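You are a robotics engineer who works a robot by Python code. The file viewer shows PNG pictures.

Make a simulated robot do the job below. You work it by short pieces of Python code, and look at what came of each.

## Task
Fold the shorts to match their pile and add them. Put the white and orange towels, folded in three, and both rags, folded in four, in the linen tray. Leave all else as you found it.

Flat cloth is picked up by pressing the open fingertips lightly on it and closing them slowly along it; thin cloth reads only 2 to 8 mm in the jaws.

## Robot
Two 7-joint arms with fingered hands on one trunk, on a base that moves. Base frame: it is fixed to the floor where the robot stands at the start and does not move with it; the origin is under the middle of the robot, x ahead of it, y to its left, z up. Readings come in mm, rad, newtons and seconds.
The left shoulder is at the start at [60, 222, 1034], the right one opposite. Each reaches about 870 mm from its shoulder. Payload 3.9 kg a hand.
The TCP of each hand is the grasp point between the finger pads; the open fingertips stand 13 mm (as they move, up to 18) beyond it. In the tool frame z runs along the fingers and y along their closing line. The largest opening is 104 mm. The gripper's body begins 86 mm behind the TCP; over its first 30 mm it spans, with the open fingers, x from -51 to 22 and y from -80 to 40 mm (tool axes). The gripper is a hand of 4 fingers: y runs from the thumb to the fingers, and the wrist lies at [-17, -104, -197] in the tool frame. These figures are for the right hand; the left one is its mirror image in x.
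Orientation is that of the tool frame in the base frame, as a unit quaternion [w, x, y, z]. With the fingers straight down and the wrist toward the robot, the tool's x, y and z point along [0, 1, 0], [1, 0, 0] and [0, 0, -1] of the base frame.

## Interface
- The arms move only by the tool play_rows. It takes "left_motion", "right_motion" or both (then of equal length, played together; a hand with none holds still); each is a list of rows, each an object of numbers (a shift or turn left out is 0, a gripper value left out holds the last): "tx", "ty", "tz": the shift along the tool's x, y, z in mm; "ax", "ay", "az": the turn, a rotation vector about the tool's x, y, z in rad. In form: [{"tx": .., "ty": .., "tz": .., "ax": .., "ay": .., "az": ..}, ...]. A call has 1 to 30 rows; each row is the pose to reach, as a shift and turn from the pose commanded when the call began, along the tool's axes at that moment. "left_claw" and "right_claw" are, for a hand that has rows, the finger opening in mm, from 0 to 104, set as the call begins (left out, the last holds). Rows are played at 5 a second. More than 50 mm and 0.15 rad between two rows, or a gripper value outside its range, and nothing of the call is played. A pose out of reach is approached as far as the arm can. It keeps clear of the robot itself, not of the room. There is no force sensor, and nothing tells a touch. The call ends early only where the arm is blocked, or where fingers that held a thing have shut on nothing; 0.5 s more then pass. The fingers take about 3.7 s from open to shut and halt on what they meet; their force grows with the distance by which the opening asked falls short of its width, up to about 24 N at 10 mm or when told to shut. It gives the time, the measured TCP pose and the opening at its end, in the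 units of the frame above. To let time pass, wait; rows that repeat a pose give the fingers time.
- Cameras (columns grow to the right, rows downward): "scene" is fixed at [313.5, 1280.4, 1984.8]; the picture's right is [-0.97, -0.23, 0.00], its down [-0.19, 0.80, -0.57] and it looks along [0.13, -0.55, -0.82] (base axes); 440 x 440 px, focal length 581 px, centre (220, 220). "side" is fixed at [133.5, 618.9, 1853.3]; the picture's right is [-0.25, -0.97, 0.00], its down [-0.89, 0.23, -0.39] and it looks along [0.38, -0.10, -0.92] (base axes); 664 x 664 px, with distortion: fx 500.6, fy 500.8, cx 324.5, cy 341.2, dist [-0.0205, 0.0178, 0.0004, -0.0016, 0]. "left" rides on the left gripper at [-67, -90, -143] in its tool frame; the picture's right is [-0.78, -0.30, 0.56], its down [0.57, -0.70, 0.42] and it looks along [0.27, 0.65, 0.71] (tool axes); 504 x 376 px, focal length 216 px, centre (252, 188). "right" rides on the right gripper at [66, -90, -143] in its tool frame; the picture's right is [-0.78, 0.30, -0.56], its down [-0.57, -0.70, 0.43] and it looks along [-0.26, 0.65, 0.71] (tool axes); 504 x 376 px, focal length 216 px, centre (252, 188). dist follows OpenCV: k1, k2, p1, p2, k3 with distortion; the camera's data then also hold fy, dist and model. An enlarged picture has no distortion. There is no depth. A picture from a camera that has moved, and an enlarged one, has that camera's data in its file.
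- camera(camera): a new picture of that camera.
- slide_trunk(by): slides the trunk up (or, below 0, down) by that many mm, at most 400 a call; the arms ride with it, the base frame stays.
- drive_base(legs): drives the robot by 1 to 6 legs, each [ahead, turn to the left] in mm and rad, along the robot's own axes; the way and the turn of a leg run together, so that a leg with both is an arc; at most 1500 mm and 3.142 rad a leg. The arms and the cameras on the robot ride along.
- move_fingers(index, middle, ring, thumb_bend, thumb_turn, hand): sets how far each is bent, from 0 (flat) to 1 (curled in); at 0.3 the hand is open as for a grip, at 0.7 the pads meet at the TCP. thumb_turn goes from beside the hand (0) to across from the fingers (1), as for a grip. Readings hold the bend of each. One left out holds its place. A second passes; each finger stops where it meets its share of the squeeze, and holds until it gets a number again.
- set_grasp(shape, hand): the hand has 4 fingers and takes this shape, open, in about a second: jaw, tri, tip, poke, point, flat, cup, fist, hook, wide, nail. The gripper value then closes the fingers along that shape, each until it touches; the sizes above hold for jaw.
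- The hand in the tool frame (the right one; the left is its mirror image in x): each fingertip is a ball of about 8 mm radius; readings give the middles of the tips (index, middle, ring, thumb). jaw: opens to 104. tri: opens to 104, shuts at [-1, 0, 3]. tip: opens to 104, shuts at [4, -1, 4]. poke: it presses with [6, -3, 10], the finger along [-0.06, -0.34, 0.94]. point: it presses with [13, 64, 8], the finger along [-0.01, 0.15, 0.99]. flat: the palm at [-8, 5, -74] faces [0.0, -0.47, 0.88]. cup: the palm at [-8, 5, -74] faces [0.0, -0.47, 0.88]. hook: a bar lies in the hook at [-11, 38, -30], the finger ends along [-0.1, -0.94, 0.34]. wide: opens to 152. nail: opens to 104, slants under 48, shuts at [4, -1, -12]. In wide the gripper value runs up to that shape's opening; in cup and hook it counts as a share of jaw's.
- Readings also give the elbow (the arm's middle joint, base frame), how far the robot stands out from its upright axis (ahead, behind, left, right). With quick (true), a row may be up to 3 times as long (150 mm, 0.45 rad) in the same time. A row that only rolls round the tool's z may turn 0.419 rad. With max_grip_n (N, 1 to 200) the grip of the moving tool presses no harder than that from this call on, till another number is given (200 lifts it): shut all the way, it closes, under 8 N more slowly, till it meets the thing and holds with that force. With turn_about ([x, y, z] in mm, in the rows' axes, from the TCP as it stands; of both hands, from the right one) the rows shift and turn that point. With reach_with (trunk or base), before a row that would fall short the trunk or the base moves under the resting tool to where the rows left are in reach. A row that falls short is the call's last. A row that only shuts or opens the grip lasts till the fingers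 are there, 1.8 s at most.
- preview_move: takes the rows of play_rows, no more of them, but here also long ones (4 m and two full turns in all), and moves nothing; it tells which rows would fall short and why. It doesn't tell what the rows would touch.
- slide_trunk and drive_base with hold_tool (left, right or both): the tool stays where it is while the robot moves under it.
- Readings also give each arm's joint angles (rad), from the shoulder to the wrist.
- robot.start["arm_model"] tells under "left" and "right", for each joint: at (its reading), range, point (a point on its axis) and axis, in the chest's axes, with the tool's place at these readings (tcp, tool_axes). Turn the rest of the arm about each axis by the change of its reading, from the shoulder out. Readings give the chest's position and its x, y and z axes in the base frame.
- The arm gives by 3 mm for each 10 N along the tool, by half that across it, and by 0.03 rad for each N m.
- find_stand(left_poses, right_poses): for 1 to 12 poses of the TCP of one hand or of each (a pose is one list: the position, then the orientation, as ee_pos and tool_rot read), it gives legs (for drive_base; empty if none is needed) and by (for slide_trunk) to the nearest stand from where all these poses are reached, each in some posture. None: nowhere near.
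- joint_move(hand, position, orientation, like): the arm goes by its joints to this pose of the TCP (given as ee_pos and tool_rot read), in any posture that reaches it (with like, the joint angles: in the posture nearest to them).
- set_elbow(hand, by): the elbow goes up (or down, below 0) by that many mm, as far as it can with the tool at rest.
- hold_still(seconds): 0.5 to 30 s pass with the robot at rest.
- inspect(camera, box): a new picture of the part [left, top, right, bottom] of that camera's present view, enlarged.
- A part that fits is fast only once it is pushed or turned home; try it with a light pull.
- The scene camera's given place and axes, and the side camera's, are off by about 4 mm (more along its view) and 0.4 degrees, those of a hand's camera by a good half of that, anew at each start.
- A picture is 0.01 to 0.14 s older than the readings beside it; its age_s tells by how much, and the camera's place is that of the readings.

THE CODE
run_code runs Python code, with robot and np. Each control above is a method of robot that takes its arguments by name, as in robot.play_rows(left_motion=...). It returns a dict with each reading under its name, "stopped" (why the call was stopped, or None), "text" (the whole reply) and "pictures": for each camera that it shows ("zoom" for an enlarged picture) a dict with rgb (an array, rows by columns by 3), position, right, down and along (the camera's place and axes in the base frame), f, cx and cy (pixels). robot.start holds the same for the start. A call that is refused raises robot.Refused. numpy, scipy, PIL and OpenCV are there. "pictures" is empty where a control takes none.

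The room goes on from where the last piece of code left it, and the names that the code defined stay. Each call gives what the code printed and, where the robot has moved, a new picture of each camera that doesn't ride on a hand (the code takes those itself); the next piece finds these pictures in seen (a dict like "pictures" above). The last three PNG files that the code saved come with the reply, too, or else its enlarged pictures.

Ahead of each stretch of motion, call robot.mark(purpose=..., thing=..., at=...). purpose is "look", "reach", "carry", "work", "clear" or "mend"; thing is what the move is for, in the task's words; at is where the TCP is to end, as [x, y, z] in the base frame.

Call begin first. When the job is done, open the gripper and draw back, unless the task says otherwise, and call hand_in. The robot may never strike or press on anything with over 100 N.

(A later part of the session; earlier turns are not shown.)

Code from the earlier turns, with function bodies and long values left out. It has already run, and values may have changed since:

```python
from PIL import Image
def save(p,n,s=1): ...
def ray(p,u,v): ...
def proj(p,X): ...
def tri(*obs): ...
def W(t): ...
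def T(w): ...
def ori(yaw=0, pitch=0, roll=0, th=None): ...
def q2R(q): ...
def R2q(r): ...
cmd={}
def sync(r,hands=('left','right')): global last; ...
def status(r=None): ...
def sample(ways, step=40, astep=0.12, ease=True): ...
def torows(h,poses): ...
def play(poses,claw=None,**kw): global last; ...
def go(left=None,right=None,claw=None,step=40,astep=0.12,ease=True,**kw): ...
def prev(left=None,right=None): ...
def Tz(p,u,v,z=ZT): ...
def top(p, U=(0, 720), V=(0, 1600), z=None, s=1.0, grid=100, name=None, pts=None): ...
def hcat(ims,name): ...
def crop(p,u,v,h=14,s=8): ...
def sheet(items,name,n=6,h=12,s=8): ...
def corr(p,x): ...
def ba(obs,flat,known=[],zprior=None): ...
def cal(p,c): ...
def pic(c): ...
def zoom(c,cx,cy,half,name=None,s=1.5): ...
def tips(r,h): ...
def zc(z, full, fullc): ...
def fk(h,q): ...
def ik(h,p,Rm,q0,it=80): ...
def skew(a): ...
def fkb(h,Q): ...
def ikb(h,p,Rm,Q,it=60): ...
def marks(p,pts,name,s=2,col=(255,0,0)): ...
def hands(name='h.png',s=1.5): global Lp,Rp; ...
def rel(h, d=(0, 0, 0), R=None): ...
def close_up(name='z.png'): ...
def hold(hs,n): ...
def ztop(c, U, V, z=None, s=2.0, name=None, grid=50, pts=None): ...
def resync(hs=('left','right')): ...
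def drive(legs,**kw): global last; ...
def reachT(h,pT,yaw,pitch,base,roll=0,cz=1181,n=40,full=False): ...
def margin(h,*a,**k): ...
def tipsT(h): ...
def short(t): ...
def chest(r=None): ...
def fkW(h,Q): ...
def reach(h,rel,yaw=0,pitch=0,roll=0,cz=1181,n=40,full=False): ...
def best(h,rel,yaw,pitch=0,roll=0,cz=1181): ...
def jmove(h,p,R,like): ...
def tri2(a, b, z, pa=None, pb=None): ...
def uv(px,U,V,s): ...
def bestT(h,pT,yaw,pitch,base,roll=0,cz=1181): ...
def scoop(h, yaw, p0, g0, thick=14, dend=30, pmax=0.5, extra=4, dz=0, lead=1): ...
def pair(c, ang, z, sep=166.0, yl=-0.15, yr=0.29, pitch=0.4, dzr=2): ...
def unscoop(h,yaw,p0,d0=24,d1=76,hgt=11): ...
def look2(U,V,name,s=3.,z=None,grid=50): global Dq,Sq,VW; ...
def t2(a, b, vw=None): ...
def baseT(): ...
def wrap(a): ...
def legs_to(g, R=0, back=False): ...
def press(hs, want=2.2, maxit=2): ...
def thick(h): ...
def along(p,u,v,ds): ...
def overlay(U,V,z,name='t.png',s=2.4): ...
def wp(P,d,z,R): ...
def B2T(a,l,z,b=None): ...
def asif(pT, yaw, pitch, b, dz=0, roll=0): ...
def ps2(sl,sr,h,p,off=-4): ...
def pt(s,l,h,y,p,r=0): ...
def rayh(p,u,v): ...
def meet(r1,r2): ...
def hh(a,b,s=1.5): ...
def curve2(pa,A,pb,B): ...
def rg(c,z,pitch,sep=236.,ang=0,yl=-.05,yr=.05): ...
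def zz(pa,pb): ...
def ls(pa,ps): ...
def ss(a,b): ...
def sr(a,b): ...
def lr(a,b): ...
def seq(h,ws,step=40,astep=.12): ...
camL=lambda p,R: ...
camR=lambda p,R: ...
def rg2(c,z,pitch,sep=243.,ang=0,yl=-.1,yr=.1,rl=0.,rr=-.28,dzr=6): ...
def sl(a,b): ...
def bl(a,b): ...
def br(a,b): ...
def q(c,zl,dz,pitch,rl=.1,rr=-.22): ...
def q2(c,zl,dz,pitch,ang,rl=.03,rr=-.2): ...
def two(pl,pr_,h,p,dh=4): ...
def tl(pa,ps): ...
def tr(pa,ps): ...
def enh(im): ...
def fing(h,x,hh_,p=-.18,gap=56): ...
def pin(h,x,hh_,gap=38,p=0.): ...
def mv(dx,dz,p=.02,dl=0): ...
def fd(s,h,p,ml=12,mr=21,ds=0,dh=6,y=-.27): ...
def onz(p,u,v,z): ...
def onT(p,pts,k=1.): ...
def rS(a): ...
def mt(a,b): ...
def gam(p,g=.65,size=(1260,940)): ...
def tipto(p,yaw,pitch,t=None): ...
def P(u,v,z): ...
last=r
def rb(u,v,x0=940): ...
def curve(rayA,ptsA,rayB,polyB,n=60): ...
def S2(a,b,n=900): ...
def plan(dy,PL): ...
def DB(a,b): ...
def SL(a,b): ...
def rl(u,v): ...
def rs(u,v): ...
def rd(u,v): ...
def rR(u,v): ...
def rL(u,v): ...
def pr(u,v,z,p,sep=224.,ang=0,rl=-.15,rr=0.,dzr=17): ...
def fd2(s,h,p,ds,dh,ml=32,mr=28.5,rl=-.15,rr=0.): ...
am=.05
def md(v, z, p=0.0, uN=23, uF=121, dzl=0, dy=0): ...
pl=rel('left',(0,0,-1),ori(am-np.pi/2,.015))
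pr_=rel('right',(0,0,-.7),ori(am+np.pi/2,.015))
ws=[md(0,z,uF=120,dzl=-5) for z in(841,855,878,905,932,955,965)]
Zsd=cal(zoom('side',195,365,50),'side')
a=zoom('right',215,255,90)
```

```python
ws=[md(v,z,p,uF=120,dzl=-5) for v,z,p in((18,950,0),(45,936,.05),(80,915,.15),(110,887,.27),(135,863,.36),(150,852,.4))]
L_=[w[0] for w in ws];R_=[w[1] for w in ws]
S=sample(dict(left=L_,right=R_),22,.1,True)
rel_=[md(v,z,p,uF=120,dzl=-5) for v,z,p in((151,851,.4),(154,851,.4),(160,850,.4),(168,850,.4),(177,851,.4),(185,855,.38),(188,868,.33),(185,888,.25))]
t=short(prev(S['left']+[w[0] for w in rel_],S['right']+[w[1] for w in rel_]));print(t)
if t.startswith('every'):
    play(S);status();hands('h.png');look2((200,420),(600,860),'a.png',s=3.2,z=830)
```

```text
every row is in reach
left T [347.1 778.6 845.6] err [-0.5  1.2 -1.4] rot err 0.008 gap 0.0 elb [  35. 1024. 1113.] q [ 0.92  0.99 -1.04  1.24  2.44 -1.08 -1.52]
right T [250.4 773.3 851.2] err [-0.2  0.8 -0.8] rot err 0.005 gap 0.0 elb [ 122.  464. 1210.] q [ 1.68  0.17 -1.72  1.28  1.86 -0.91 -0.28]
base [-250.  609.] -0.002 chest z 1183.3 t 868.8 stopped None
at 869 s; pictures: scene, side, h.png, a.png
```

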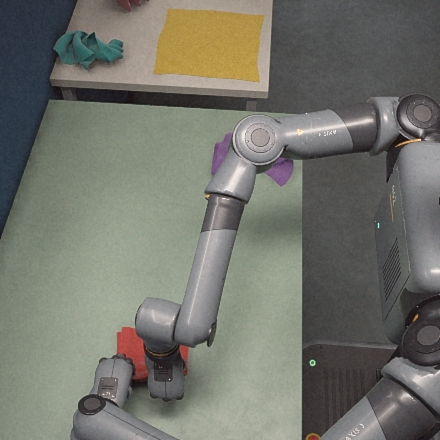

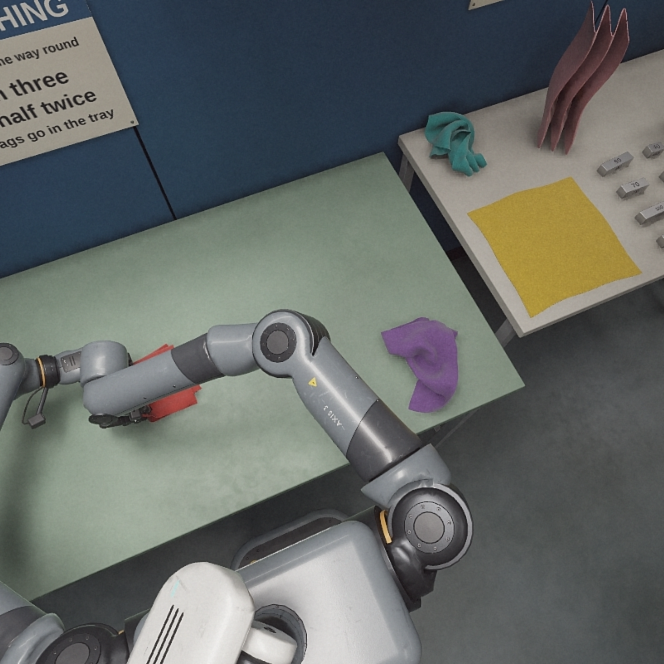

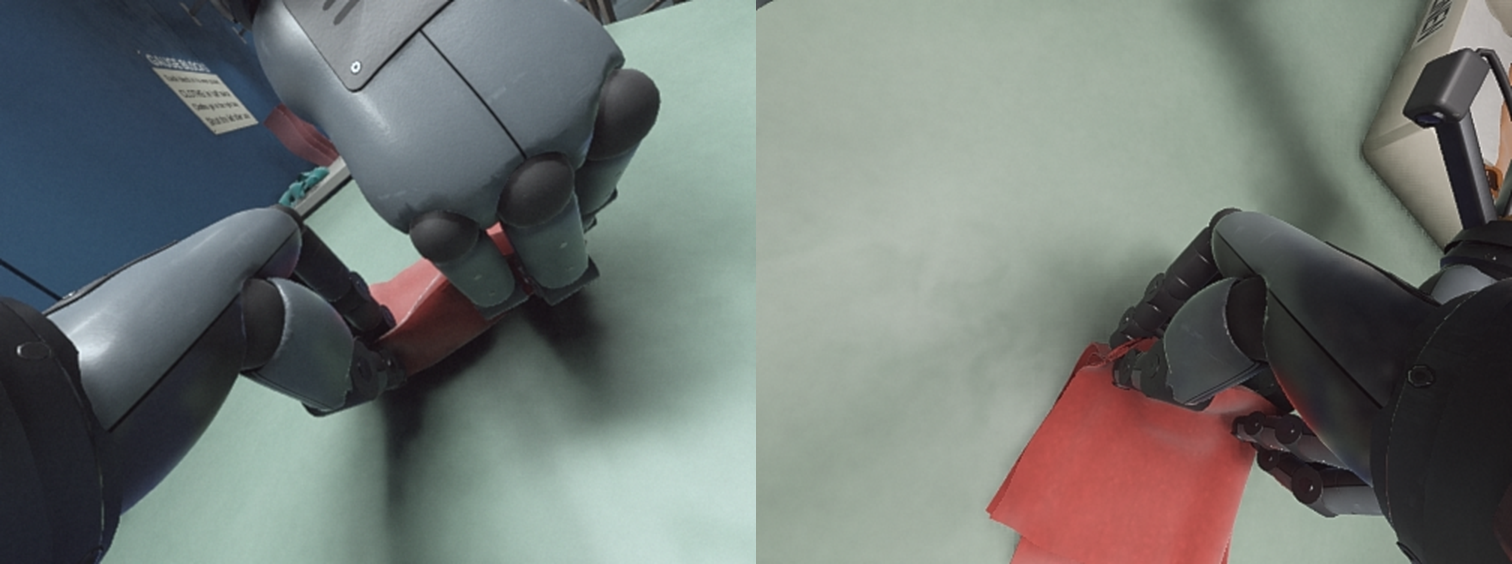

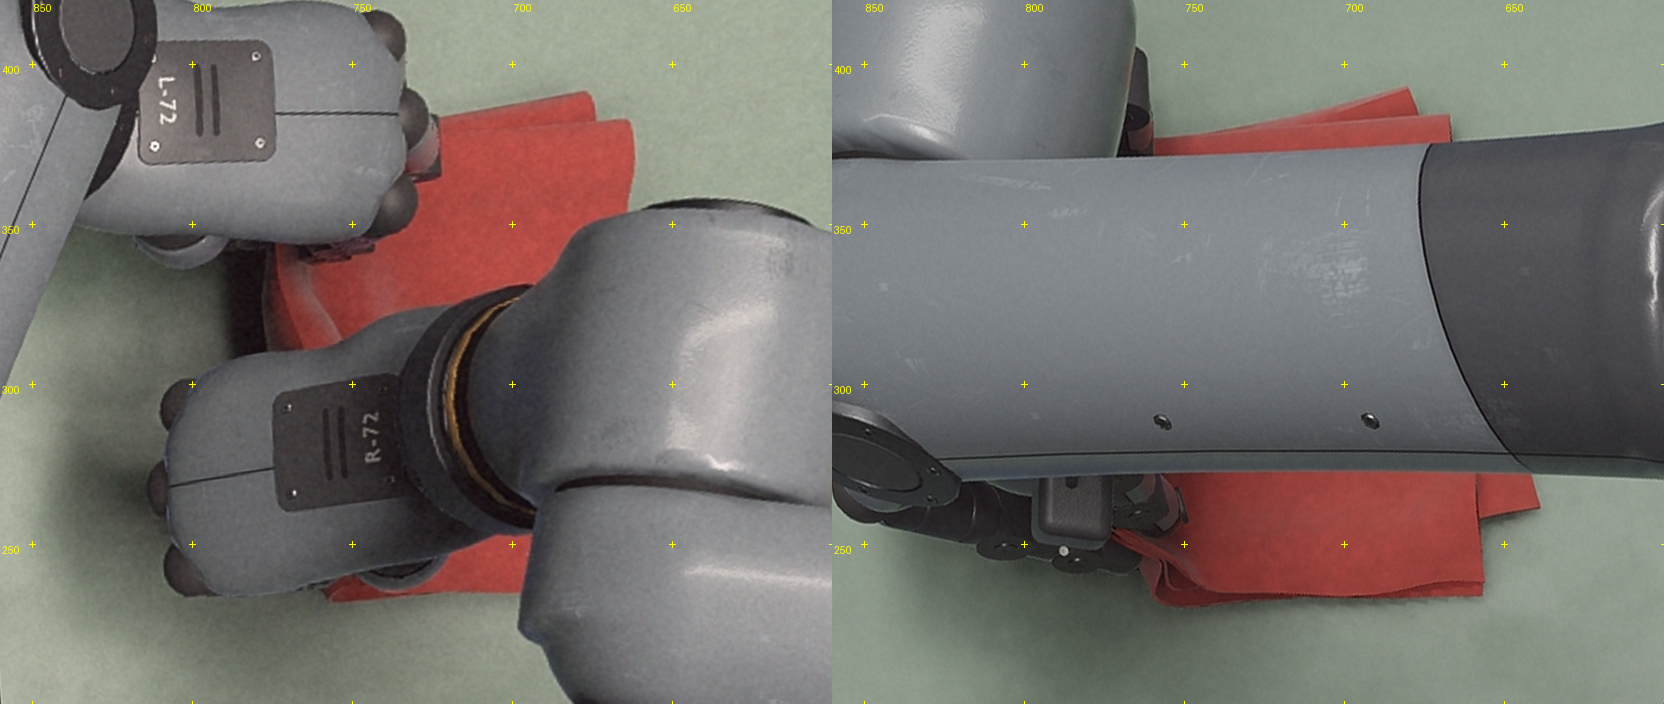

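```python
status()
import inspect as _i
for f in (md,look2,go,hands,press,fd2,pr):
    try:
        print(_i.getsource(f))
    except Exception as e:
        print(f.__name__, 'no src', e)
look2((180,440),(580,840),'now',3,830,20)
```

```text
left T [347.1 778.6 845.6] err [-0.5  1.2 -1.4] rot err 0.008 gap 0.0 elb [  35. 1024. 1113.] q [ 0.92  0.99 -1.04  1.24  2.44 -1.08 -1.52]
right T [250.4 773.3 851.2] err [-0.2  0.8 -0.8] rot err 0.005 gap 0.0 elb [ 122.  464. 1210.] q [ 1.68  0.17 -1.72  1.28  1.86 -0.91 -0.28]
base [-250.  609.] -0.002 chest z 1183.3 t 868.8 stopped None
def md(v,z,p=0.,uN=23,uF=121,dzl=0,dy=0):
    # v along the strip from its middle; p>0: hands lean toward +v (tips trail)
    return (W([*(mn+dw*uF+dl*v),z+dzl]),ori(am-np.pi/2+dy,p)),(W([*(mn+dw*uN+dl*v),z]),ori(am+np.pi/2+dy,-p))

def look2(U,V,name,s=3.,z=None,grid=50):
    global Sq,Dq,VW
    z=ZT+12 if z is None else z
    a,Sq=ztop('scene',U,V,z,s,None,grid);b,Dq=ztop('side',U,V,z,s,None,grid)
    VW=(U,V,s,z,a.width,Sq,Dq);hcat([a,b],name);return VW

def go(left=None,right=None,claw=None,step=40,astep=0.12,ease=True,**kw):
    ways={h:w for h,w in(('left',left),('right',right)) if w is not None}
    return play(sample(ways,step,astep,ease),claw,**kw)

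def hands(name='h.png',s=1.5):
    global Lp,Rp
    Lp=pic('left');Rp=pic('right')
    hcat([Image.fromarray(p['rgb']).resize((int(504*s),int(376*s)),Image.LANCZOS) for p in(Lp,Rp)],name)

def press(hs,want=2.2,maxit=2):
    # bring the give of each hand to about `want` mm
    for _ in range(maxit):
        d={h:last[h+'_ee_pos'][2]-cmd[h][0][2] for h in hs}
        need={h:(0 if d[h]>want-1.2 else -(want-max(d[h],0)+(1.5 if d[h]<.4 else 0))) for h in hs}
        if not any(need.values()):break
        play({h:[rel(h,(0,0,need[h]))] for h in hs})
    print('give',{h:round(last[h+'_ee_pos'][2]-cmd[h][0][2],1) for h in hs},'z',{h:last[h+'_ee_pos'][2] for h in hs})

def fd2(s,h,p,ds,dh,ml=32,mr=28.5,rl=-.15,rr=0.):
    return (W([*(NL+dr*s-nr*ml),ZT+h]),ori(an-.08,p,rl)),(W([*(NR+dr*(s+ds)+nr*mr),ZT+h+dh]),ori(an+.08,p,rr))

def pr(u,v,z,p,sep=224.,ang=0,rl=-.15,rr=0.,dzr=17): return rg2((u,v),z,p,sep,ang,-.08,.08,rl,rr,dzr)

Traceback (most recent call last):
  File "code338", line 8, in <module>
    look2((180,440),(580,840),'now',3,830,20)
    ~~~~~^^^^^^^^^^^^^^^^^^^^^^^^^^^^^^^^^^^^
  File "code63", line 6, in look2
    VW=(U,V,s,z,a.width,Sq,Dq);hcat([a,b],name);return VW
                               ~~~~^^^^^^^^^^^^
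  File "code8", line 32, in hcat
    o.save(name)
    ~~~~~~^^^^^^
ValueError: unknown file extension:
at 869 s; pictures: 1662_zoom.png, 1664_zoom.png
```

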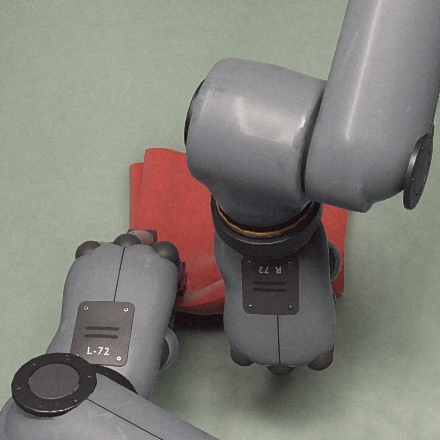

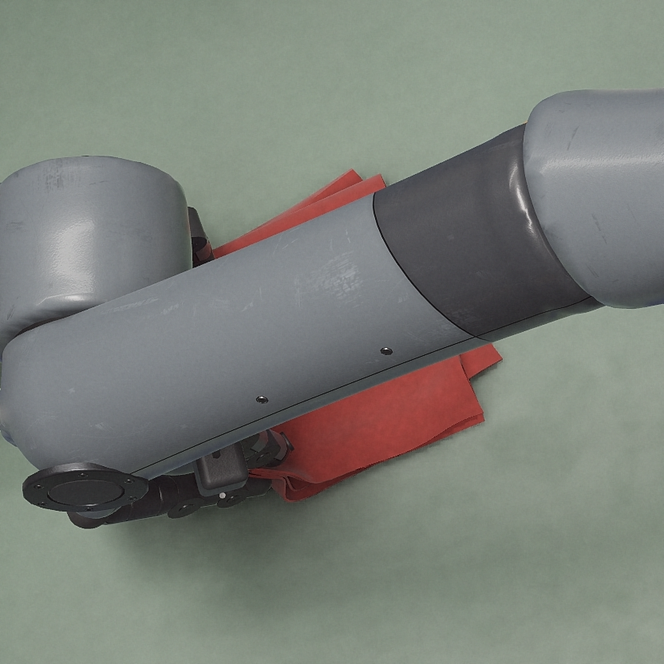

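```python
look2((180,440),(580,840),'now.png',3,830,20)
hands('h.png',1.9)
```

```text
at 869 s; pictures: now.png, h.png
```

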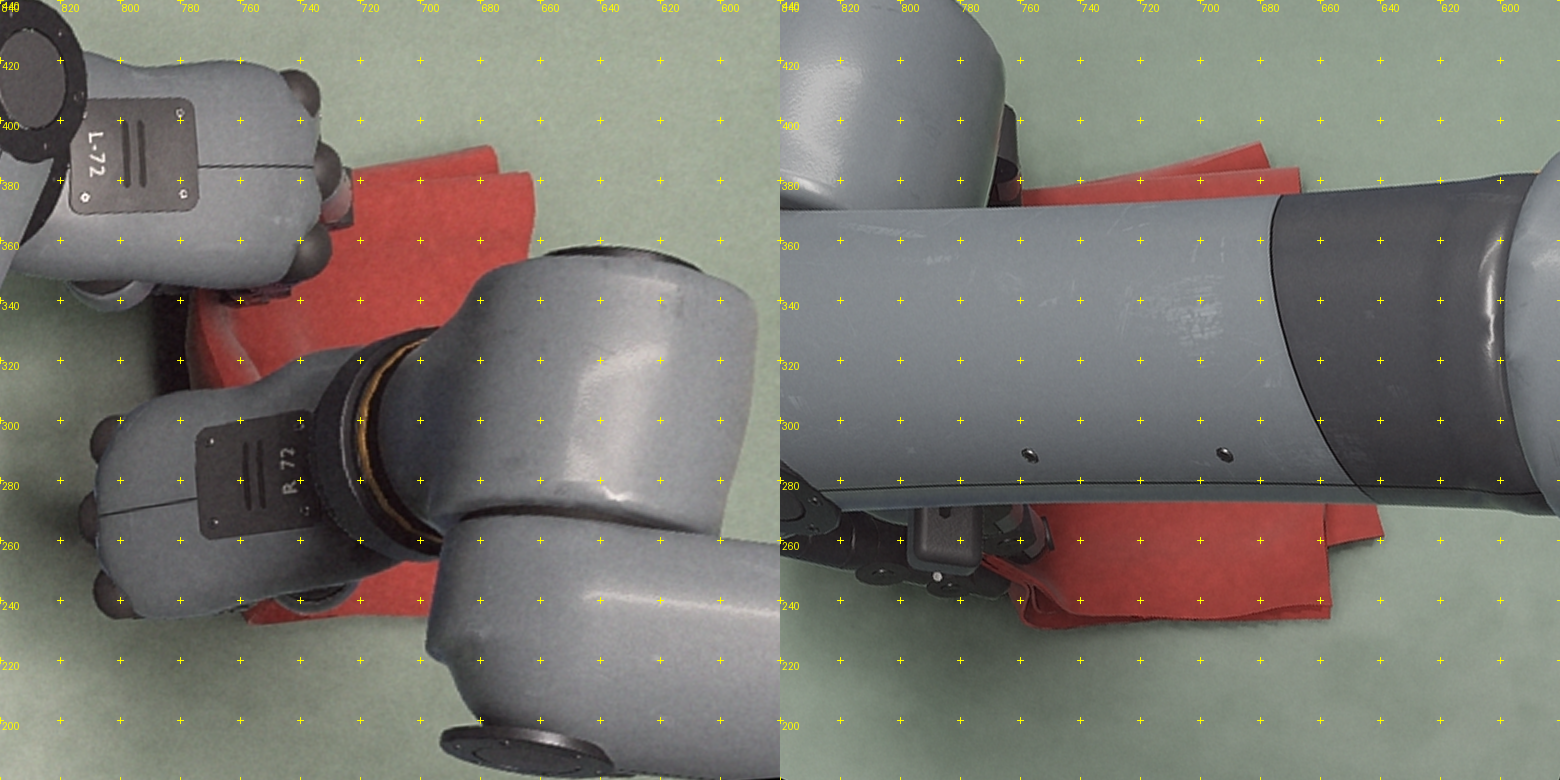

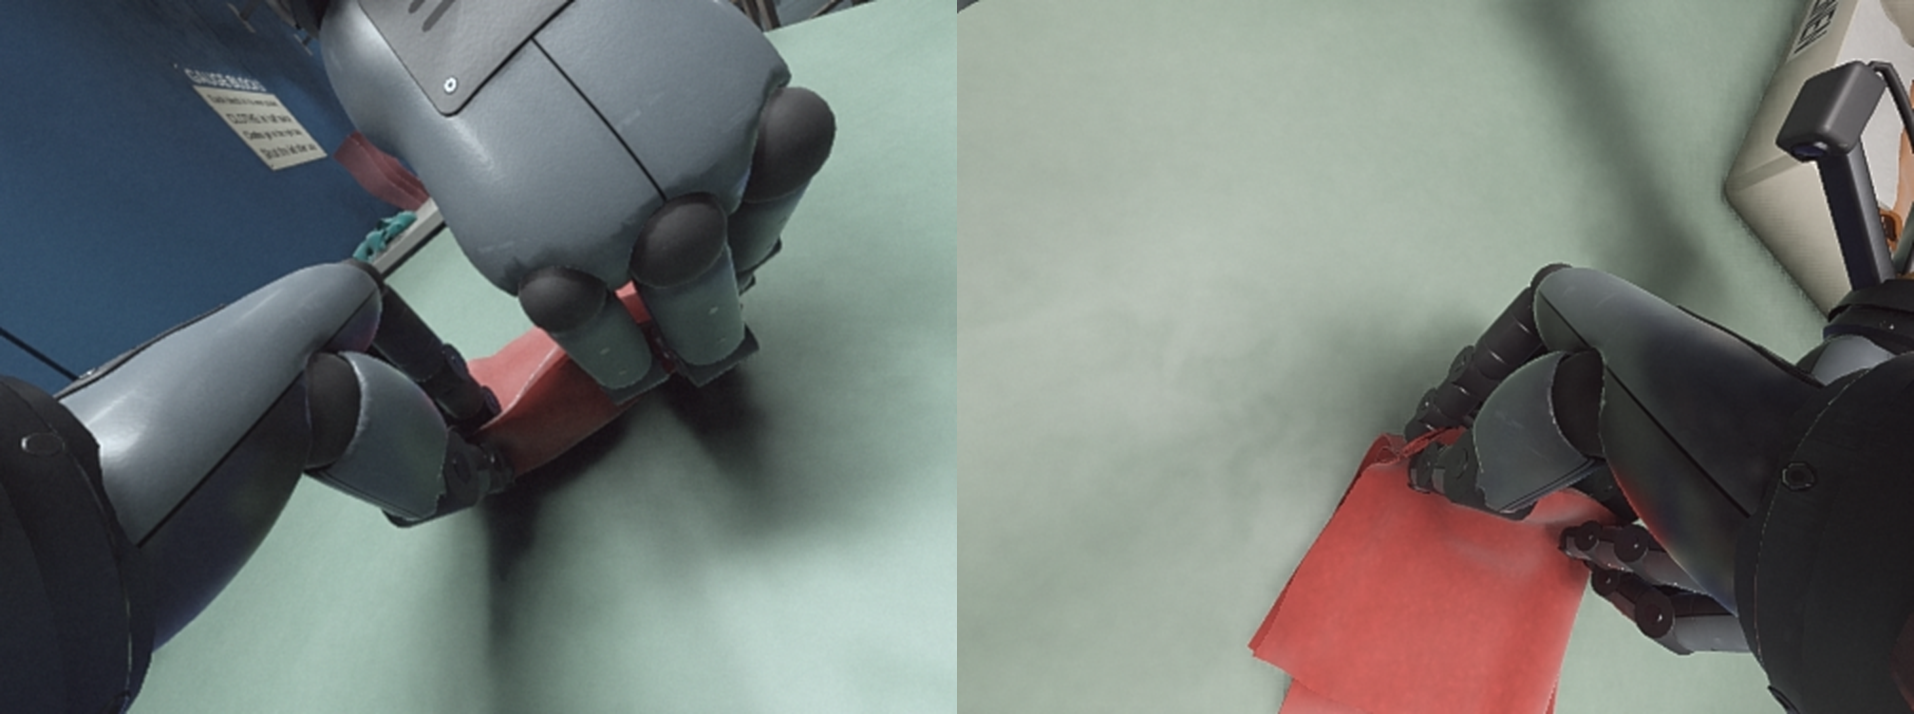

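View /workdir/runs/start0/z.png

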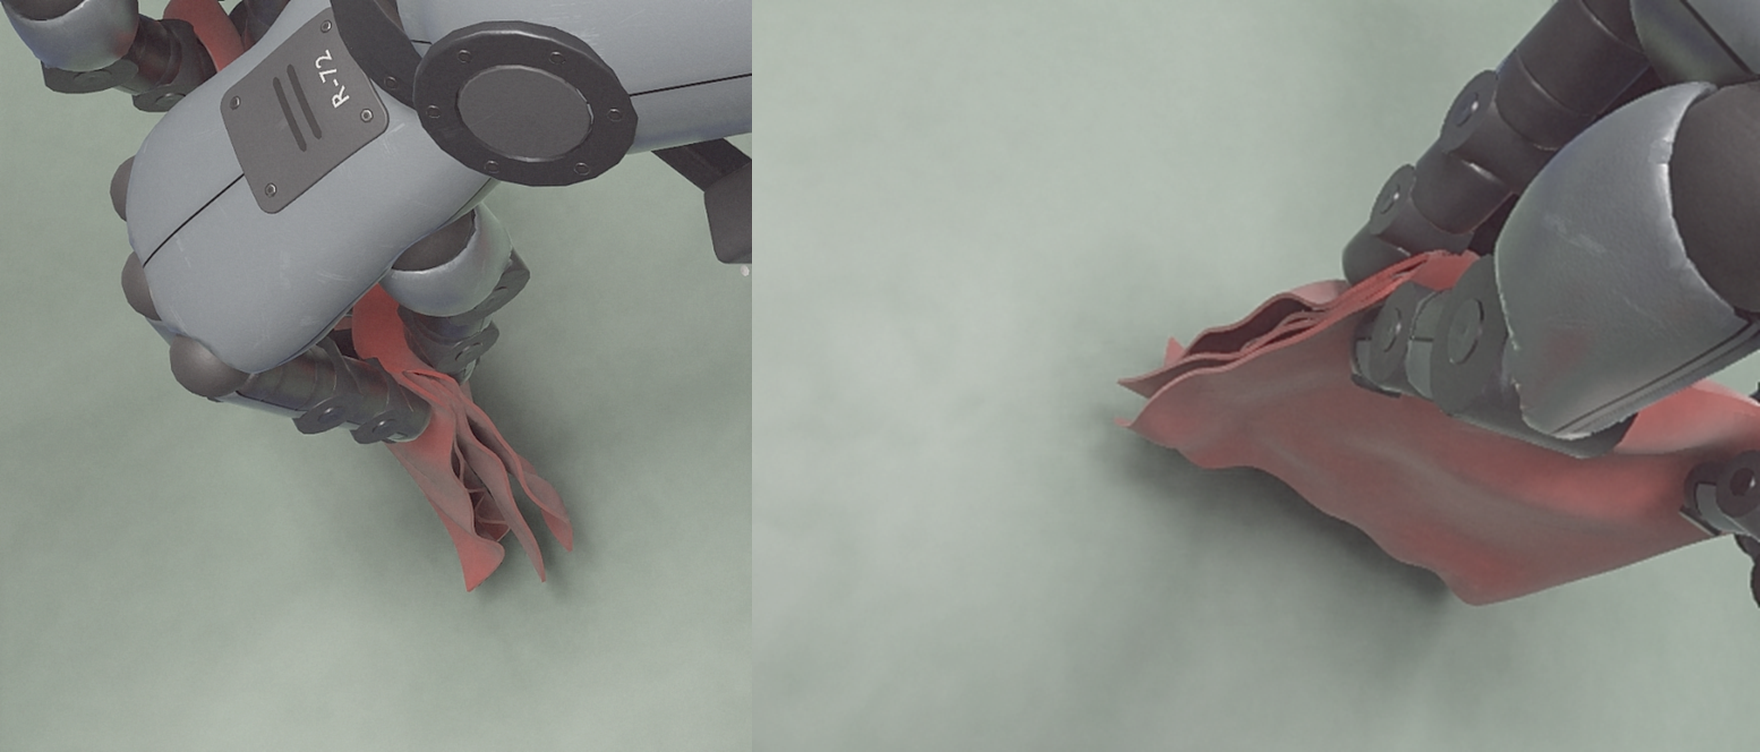

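```python
import linecache
import os,glob
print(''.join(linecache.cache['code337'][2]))
print(sorted(os.listdir('.'))[:10],len(os.listdir('.')))
print(glob.glob('../*')[:10])
```

```text
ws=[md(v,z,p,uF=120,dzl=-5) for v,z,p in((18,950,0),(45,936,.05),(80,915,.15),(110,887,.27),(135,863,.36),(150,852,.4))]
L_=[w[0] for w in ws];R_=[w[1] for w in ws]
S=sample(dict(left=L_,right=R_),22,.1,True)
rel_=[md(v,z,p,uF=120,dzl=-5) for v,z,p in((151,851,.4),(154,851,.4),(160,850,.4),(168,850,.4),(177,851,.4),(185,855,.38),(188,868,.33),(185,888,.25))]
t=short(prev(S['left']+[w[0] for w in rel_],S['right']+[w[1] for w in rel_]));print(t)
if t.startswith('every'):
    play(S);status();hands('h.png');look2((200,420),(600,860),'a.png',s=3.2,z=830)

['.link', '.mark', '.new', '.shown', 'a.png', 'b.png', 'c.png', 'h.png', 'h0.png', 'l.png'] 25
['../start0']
at 869 s; pictures: none, as the robot has not moved
```

```python
print(type(a),Zsd['rgb'].shape,a['rgb'].shape if isinstance(a,dict) else None)
def r1(u,v): return rayh(Zsd,u*Zsd['rgb'].shape[1]/752,v*Zsd['rgb'].shape[0]/752)
def r2(u,v): return rayh(a,(u-752)*a['rgb'].shape[1]/1008,v*a['rgb'].shape[0]/752)
for n1,p1 in(('+V outer',(470,590)),('+V inner',(500,535)),('-V inner',(544,581)),('-V outer',(571,551))):
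    for n2,p2 in(('A',(1118,423)),('B',(1119,383)),('C',(1172,339))):
        print(n1,n2,mt(r1(*p1),r2(*p2)))
def hz(r,z):
    o,d=r;return T(o+d*(z-o[2])/d[2]).round(0)
for z in(825,840,855):print(z,'far end of -V half',hz(r2(1475,603),z),'A',hz(r2(1118,423),z))
```

```text
<class 'dict'> (664, 664, 3) (376, 504, 3)
+V outer A (array([267., 635., 765.]), np.float64(8.3))
+V outer B (array([251., 631., 809.]), np.float64(6.1))
+V outer C (array([244., 632., 847.]), np.float64(10.2))
+V inner A (array([254., 615., 831.]), np.float64(8.6))
+V inner B (array([242., 613., 865.]), np.float64(6.8))
+V inner C (array([237., 614., 893.]), np.float64(6.7))
-V inner A (array([252., 615., 809.]), np.float64(8.9))
-V inner B (array([238., 612., 848.]), np.float64(10.2))
-V inner C (array([230., 611., 888.]), np.float64(23.7))
-V outer A (array([243., 603., 849.]), np.float64(10.8))
-V outer B (array([232., 601., 881.]), np.float64(11.9))
-V outer C (array([225., 600., 916.]), np.float64(23.5))
825 far end of -V half [391. 626. 825.] A [252. 614. 825.]
840 far end of -V half [381. 621. 840.] A [249. 609. 840.]
855 far end of -V half [371. 616. 855.] A [246. 605. 855.]
at 869 s; pictures: none, as the robot has not moved
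```

```python
sd=cal(pic('side'),'side');c=proj(sd,[W([245,680,828])])[0];print(c)
Z1=cal(zoom('side',c[0],c[1],30),'side')
Z2=zoom('right',205,320,55)
hcat([gam(Z1,.8,(850,850)),gam(Z2,.8,(1139,850))],'z.png')
sc=cal(pic('scene'),'scene');c=proj(sc,[W([370,700,828])])[0];print(c)
Z3=cal(zoom('scene',c[0],c[1],28),'scene');Z4=zoom('left',300,200,70)
hcat([gam(Z3,.8,(800,800)),gam(Z4,.7,(1072,800))],'z2.png')
```

```text
[184.14935936 403.22667215]
[122.9823574 339.3972823]
at 869 s; pictures: z.png, z2.png
```

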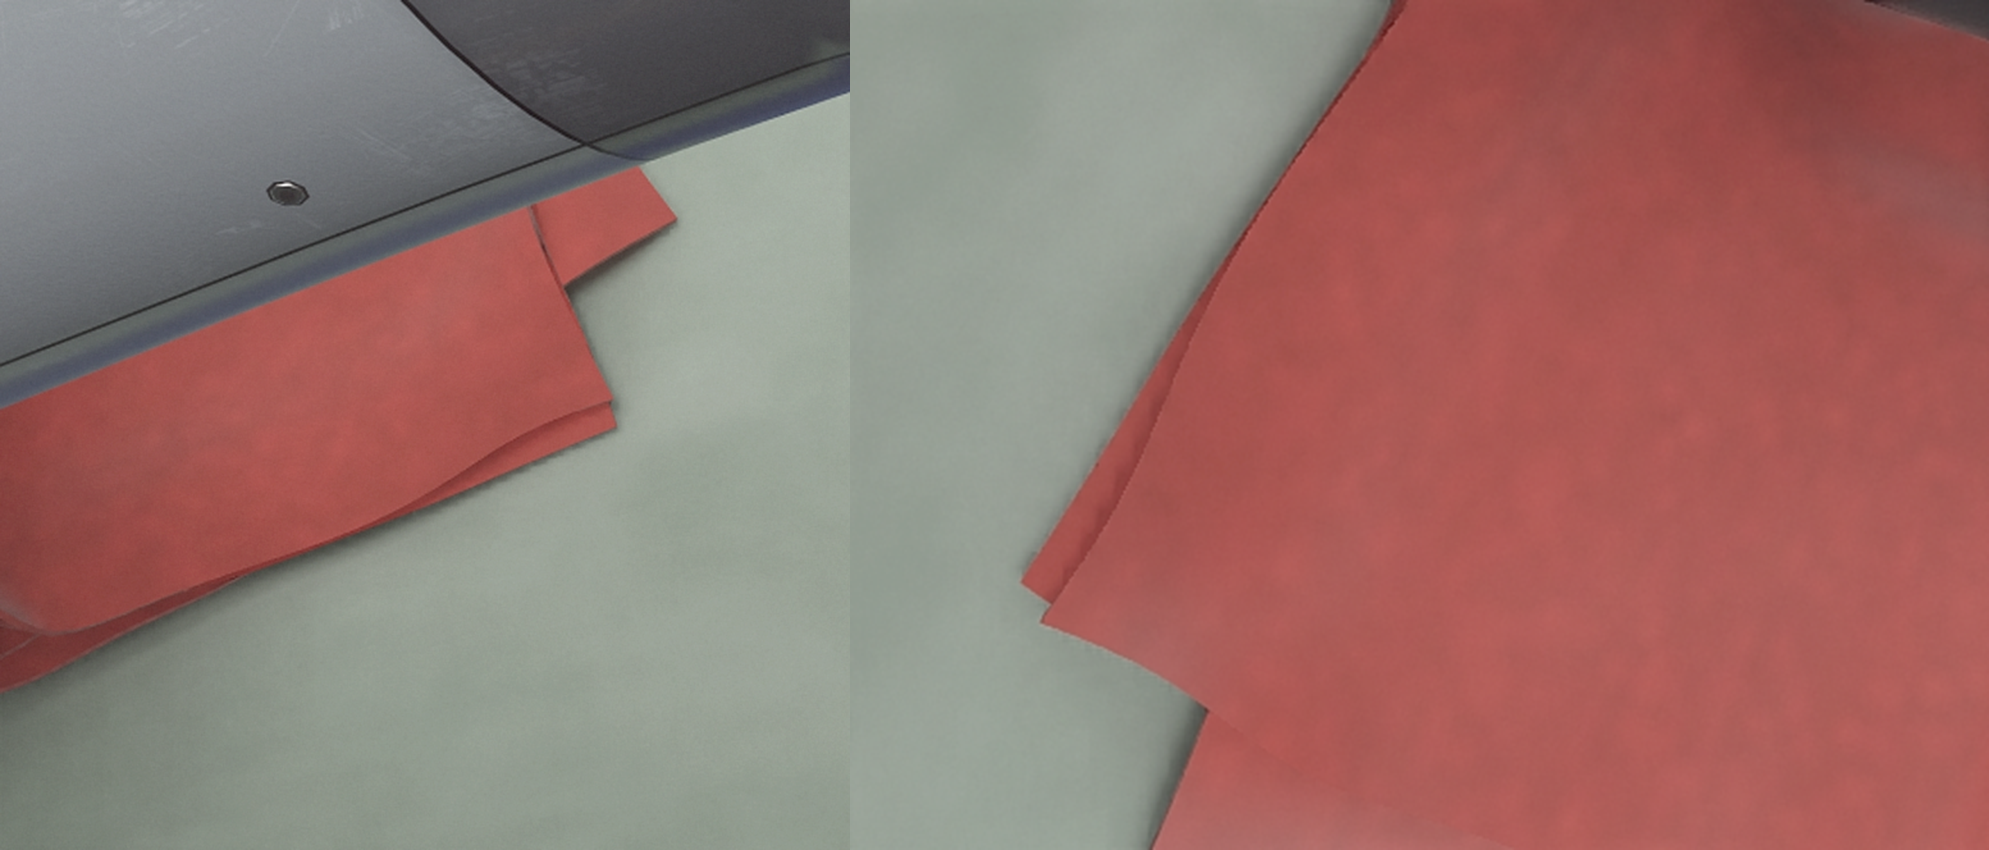

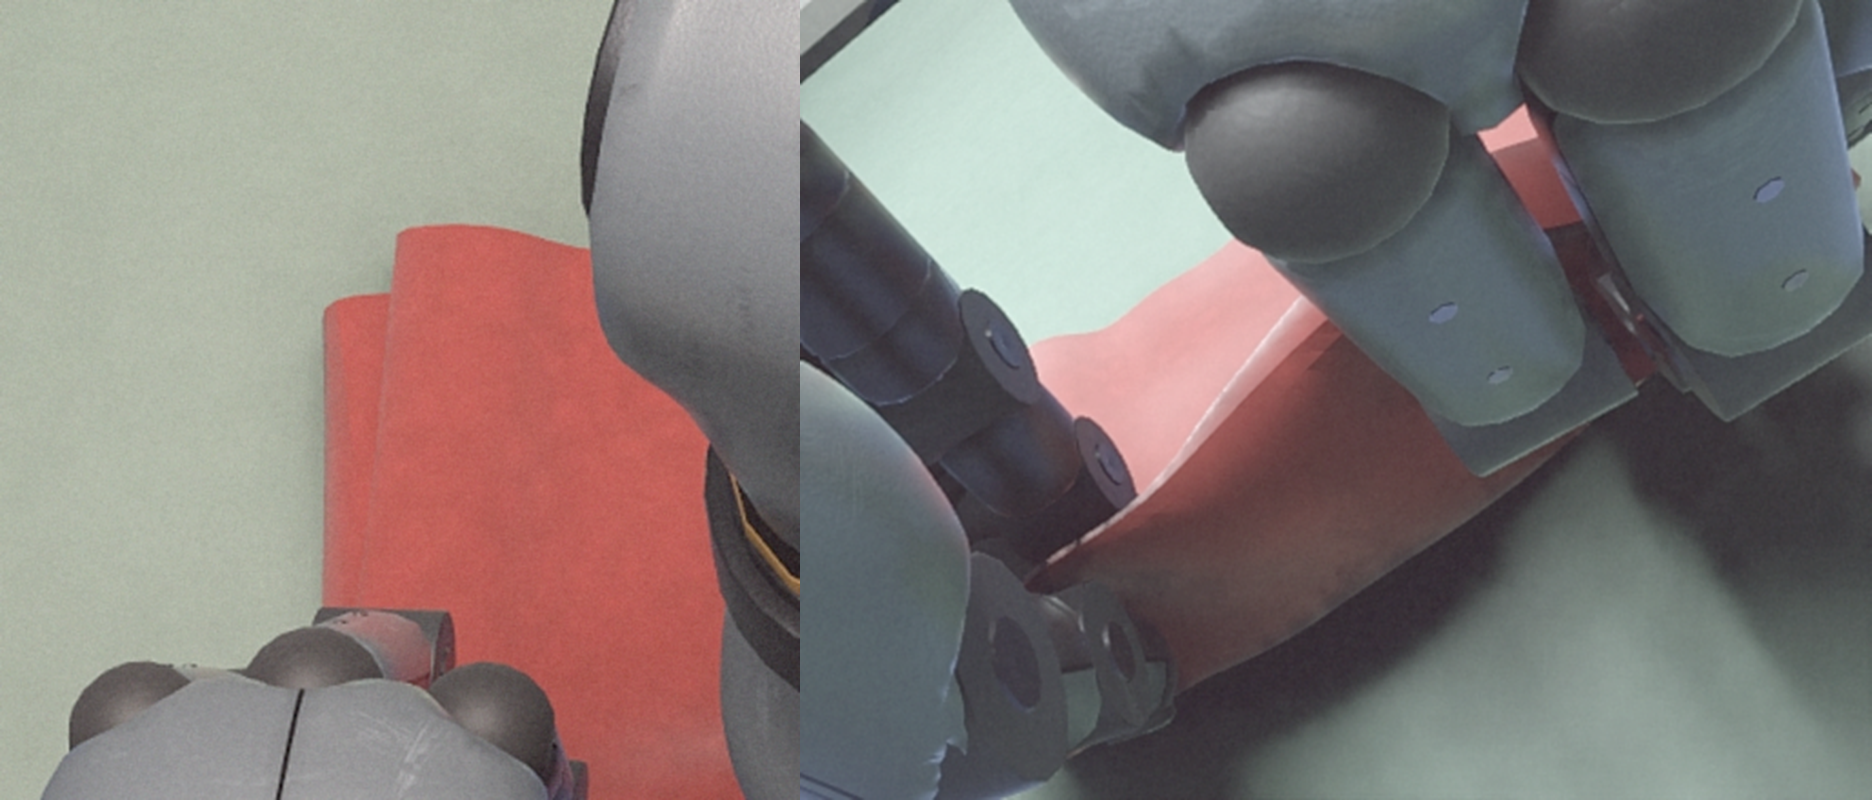

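```python
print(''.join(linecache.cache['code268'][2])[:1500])
Lw=[w[0] for w in rel_]+[(W([350,835,925]),ori(-1.38,.15)),(W([335,870,955]),ori(-1.24,.1)),(W([315,900,980]),ori(-1.1,.08)),(W([295,925,995]),ori(-.96,.06)),(W([280,940,1003]),ori(-.83,.06)),(W([275,945,1005]),ori(-.77,.06))]
Rw=[w[1] for w in rel_]+[(W([250,803,910]),ori(1.62,-.2)),(W([256,798,925]),ori(1.62,-.16)),(W([266,792,935]),ori(1.62,-.12)),(W([278,788,940]),ori(1.62,-.1)),(W([287,786,941]),ori(1.62,-.1)),(W([290,785,941]),ori(1.62,-.1))]
t=short(prev(Lw,Rw));print(t)
if t.startswith('every'):
    robot.mark(purpose='clear',thing='red rag',at=[float(x) for x in Rw[-1][0]])
    play({'left':Lw,'right':Rw},claw=dict(left=22,right=22));status()
    look2((190,430),(600,860),'a.png',3,832,20);hands('h.png',1.9)
```

```text
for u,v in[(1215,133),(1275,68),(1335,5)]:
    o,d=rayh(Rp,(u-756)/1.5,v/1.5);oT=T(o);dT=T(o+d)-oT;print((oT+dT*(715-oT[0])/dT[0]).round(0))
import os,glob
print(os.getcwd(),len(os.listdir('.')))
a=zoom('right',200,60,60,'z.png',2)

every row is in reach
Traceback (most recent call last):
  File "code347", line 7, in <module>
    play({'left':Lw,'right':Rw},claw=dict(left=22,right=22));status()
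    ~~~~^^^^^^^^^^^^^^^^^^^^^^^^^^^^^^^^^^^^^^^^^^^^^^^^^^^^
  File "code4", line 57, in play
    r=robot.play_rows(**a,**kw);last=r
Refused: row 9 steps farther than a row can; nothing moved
at 869 s; pictures: scene, side
```

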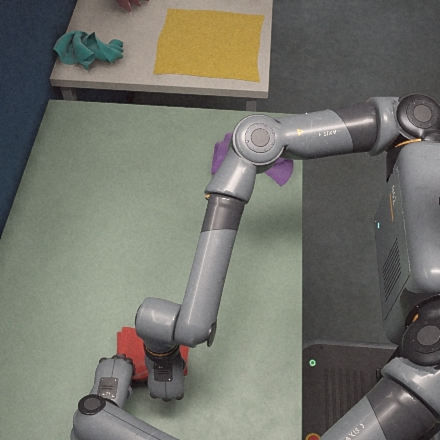

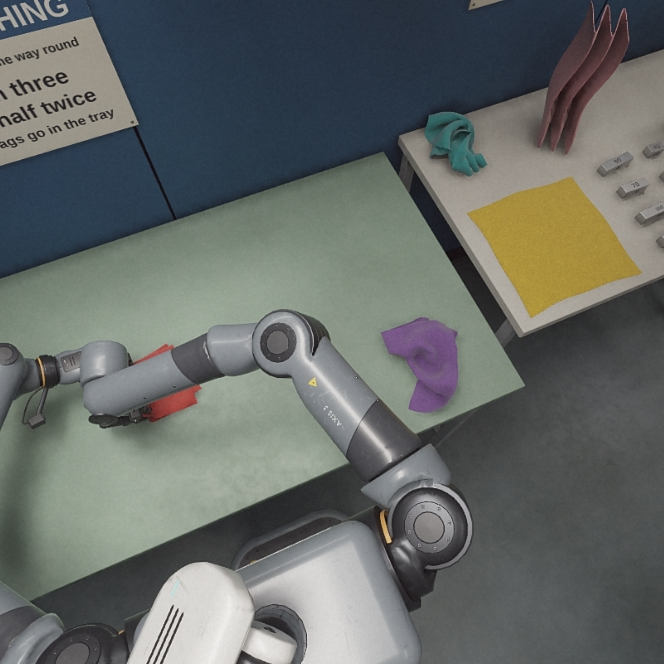

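```python
def chain(pre,ways,step,astep):
    # rows `pre` (dict of lists) followed by sampled ways from their end
    keep=dict(cmd)
    for h in pre: cmd[h]=pre[h][-1]
    S=sample(ways,step,astep,False)
    cmd.update(keep)
    return {h:list(pre[h])+S[h] for h in pre}
pre=dict(left=[w[0] for w in rel_],right=[w[1] for w in rel_])
S=chain(pre,dict(left=[(W([356,850,935]),ori(-1.35,.15)),(W([345,915,980]),ori(-1.05,.08)),(W([300,955,1005]),ori(-.75,.06))],
 right=[(W([249,803,912]),ori(1.62,-.2)),(W([258,795,932]),ori(1.62,-.14)),(W([290,785,941]),ori(1.62,-.1))]),32,.125)
t=short(prev(S['left'],S['right']));print(t,len(S['left']))
if t.startswith('every'):
    play(S,claw=dict(left=22,right=22));status()
    look2((190,430),(600,860),'a.png',3,832,20);hands('h.png',1.9)
```

```text
every row is in reach 15
left T [ 298.8  955.7 1004.3] err [-1.3  0.6 -0.7] rot err 0.008 gap 23.7 elb [-115. 1104. 1268.] q [ 1.13  1.8  -1.2   1.96  2.1  -0.73 -0.49]
right T [289.9 785.3 940.4] err [-0.2  0.3 -0.6] rot err 0.004 gap 21.4 elb [ 130.  409. 1222.] q [ 1.65  0.36 -1.5   1.34  1.94 -0.87 -0.44]
base [-250.  609.] -0.002 chest z 1181.5 t 872.2 stopped None
at 872 s; pictures: scene, side, a.png, h.png
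```

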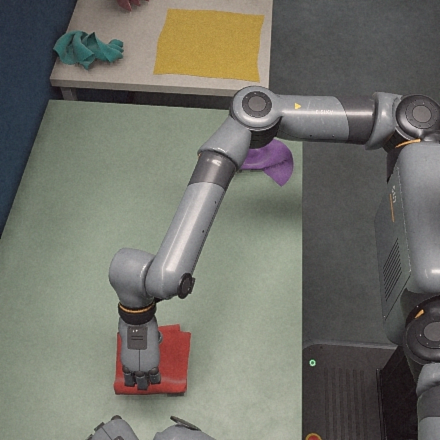

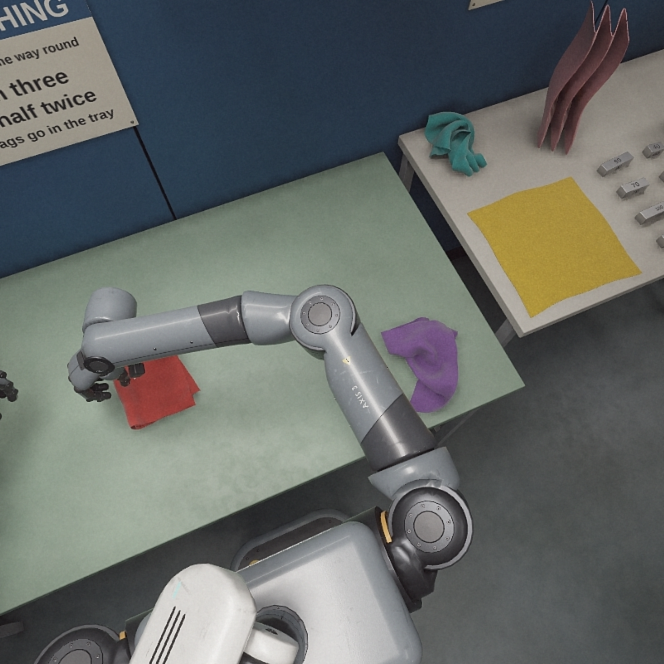

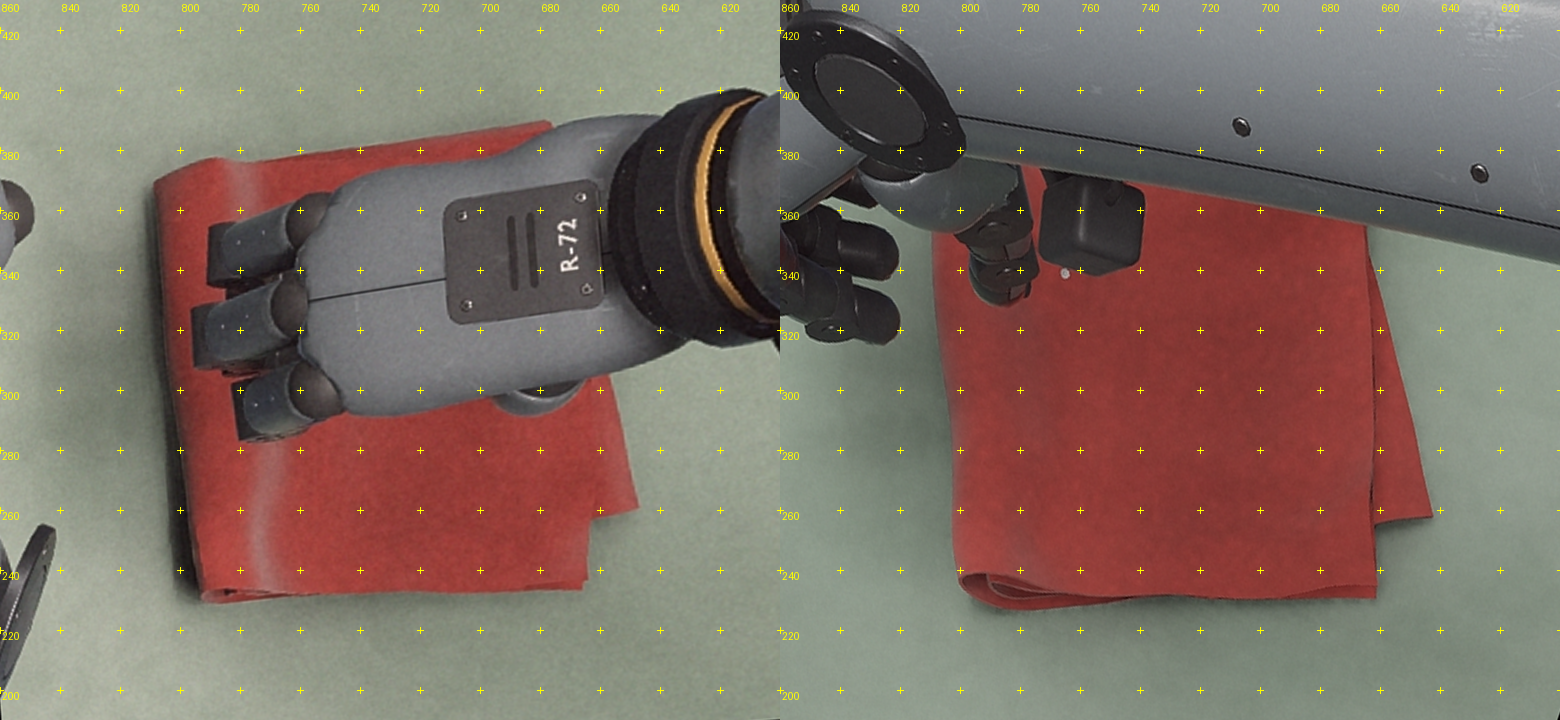

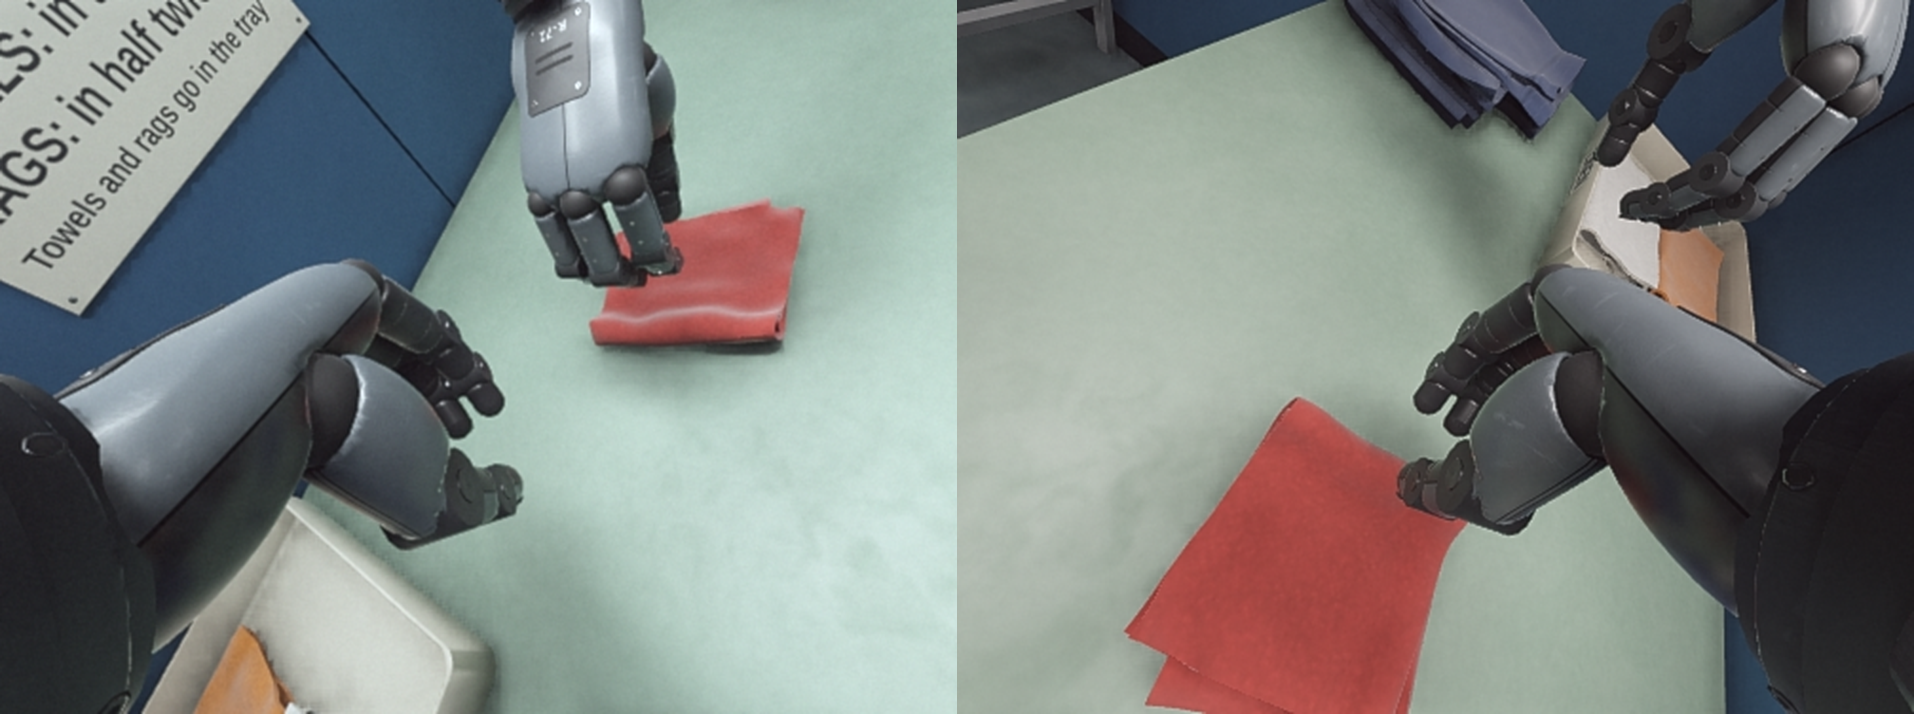

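```python
yw=1.65;C=[304,785]
w=[(W([300,786,895]),ori(yw,-.12)),(W([*C,868]),ori(yw,-.12)),(W([*C,844]),ori(yw,-.12))]
robot.mark(purpose='reach',thing='red rag',at=[float(x) for x in W([*C,840])])
S=sample(dict(right=w),17,.1,True);t=short(prev(None,S['right']));print(t,len(S['right']))
if t.startswith('every'):
    play(S,claw=dict(right=48));status();print(tipsT('right'))
    Lp=pic('left');c=proj(Lp,[W([*C,835])])[0]
    hcat([gam(zoom('right',225,235,90),.8,(1008,752)),gam(zoom('left',c[0],c[1],45),.8,(1008,752))],'z0.png');Image.open('z0.png').resize((1900,709)).save('z.png')
```

```text
every row is in reach 8
left T [ 299.5  955.4 1004.1] err [-0.6  0.4 -0.9] rot err 0.002 gap 23.7 elb [-115. 1104. 1268.] q [ 1.13  1.8  -1.2   1.96  2.1  -0.73 -0.49]
right T [303.6 786.  842.3] err [-0.5  0.9 -1.7] rot err 0.001 gap 46.2 elb [ 124.  442. 1164.] q [ 1.5   0.2  -1.55  1.1   1.92 -0.83 -0.62]
base [-250.  609.] -0.002 chest z 1181.7 t 874.2 stopped None
[[291. 815. 835.]
 [312. 819. 835.]
 [332. 820. 839.]
 [307. 754. 843.]]
at 874 s; pictures: scene, side, z.png
```

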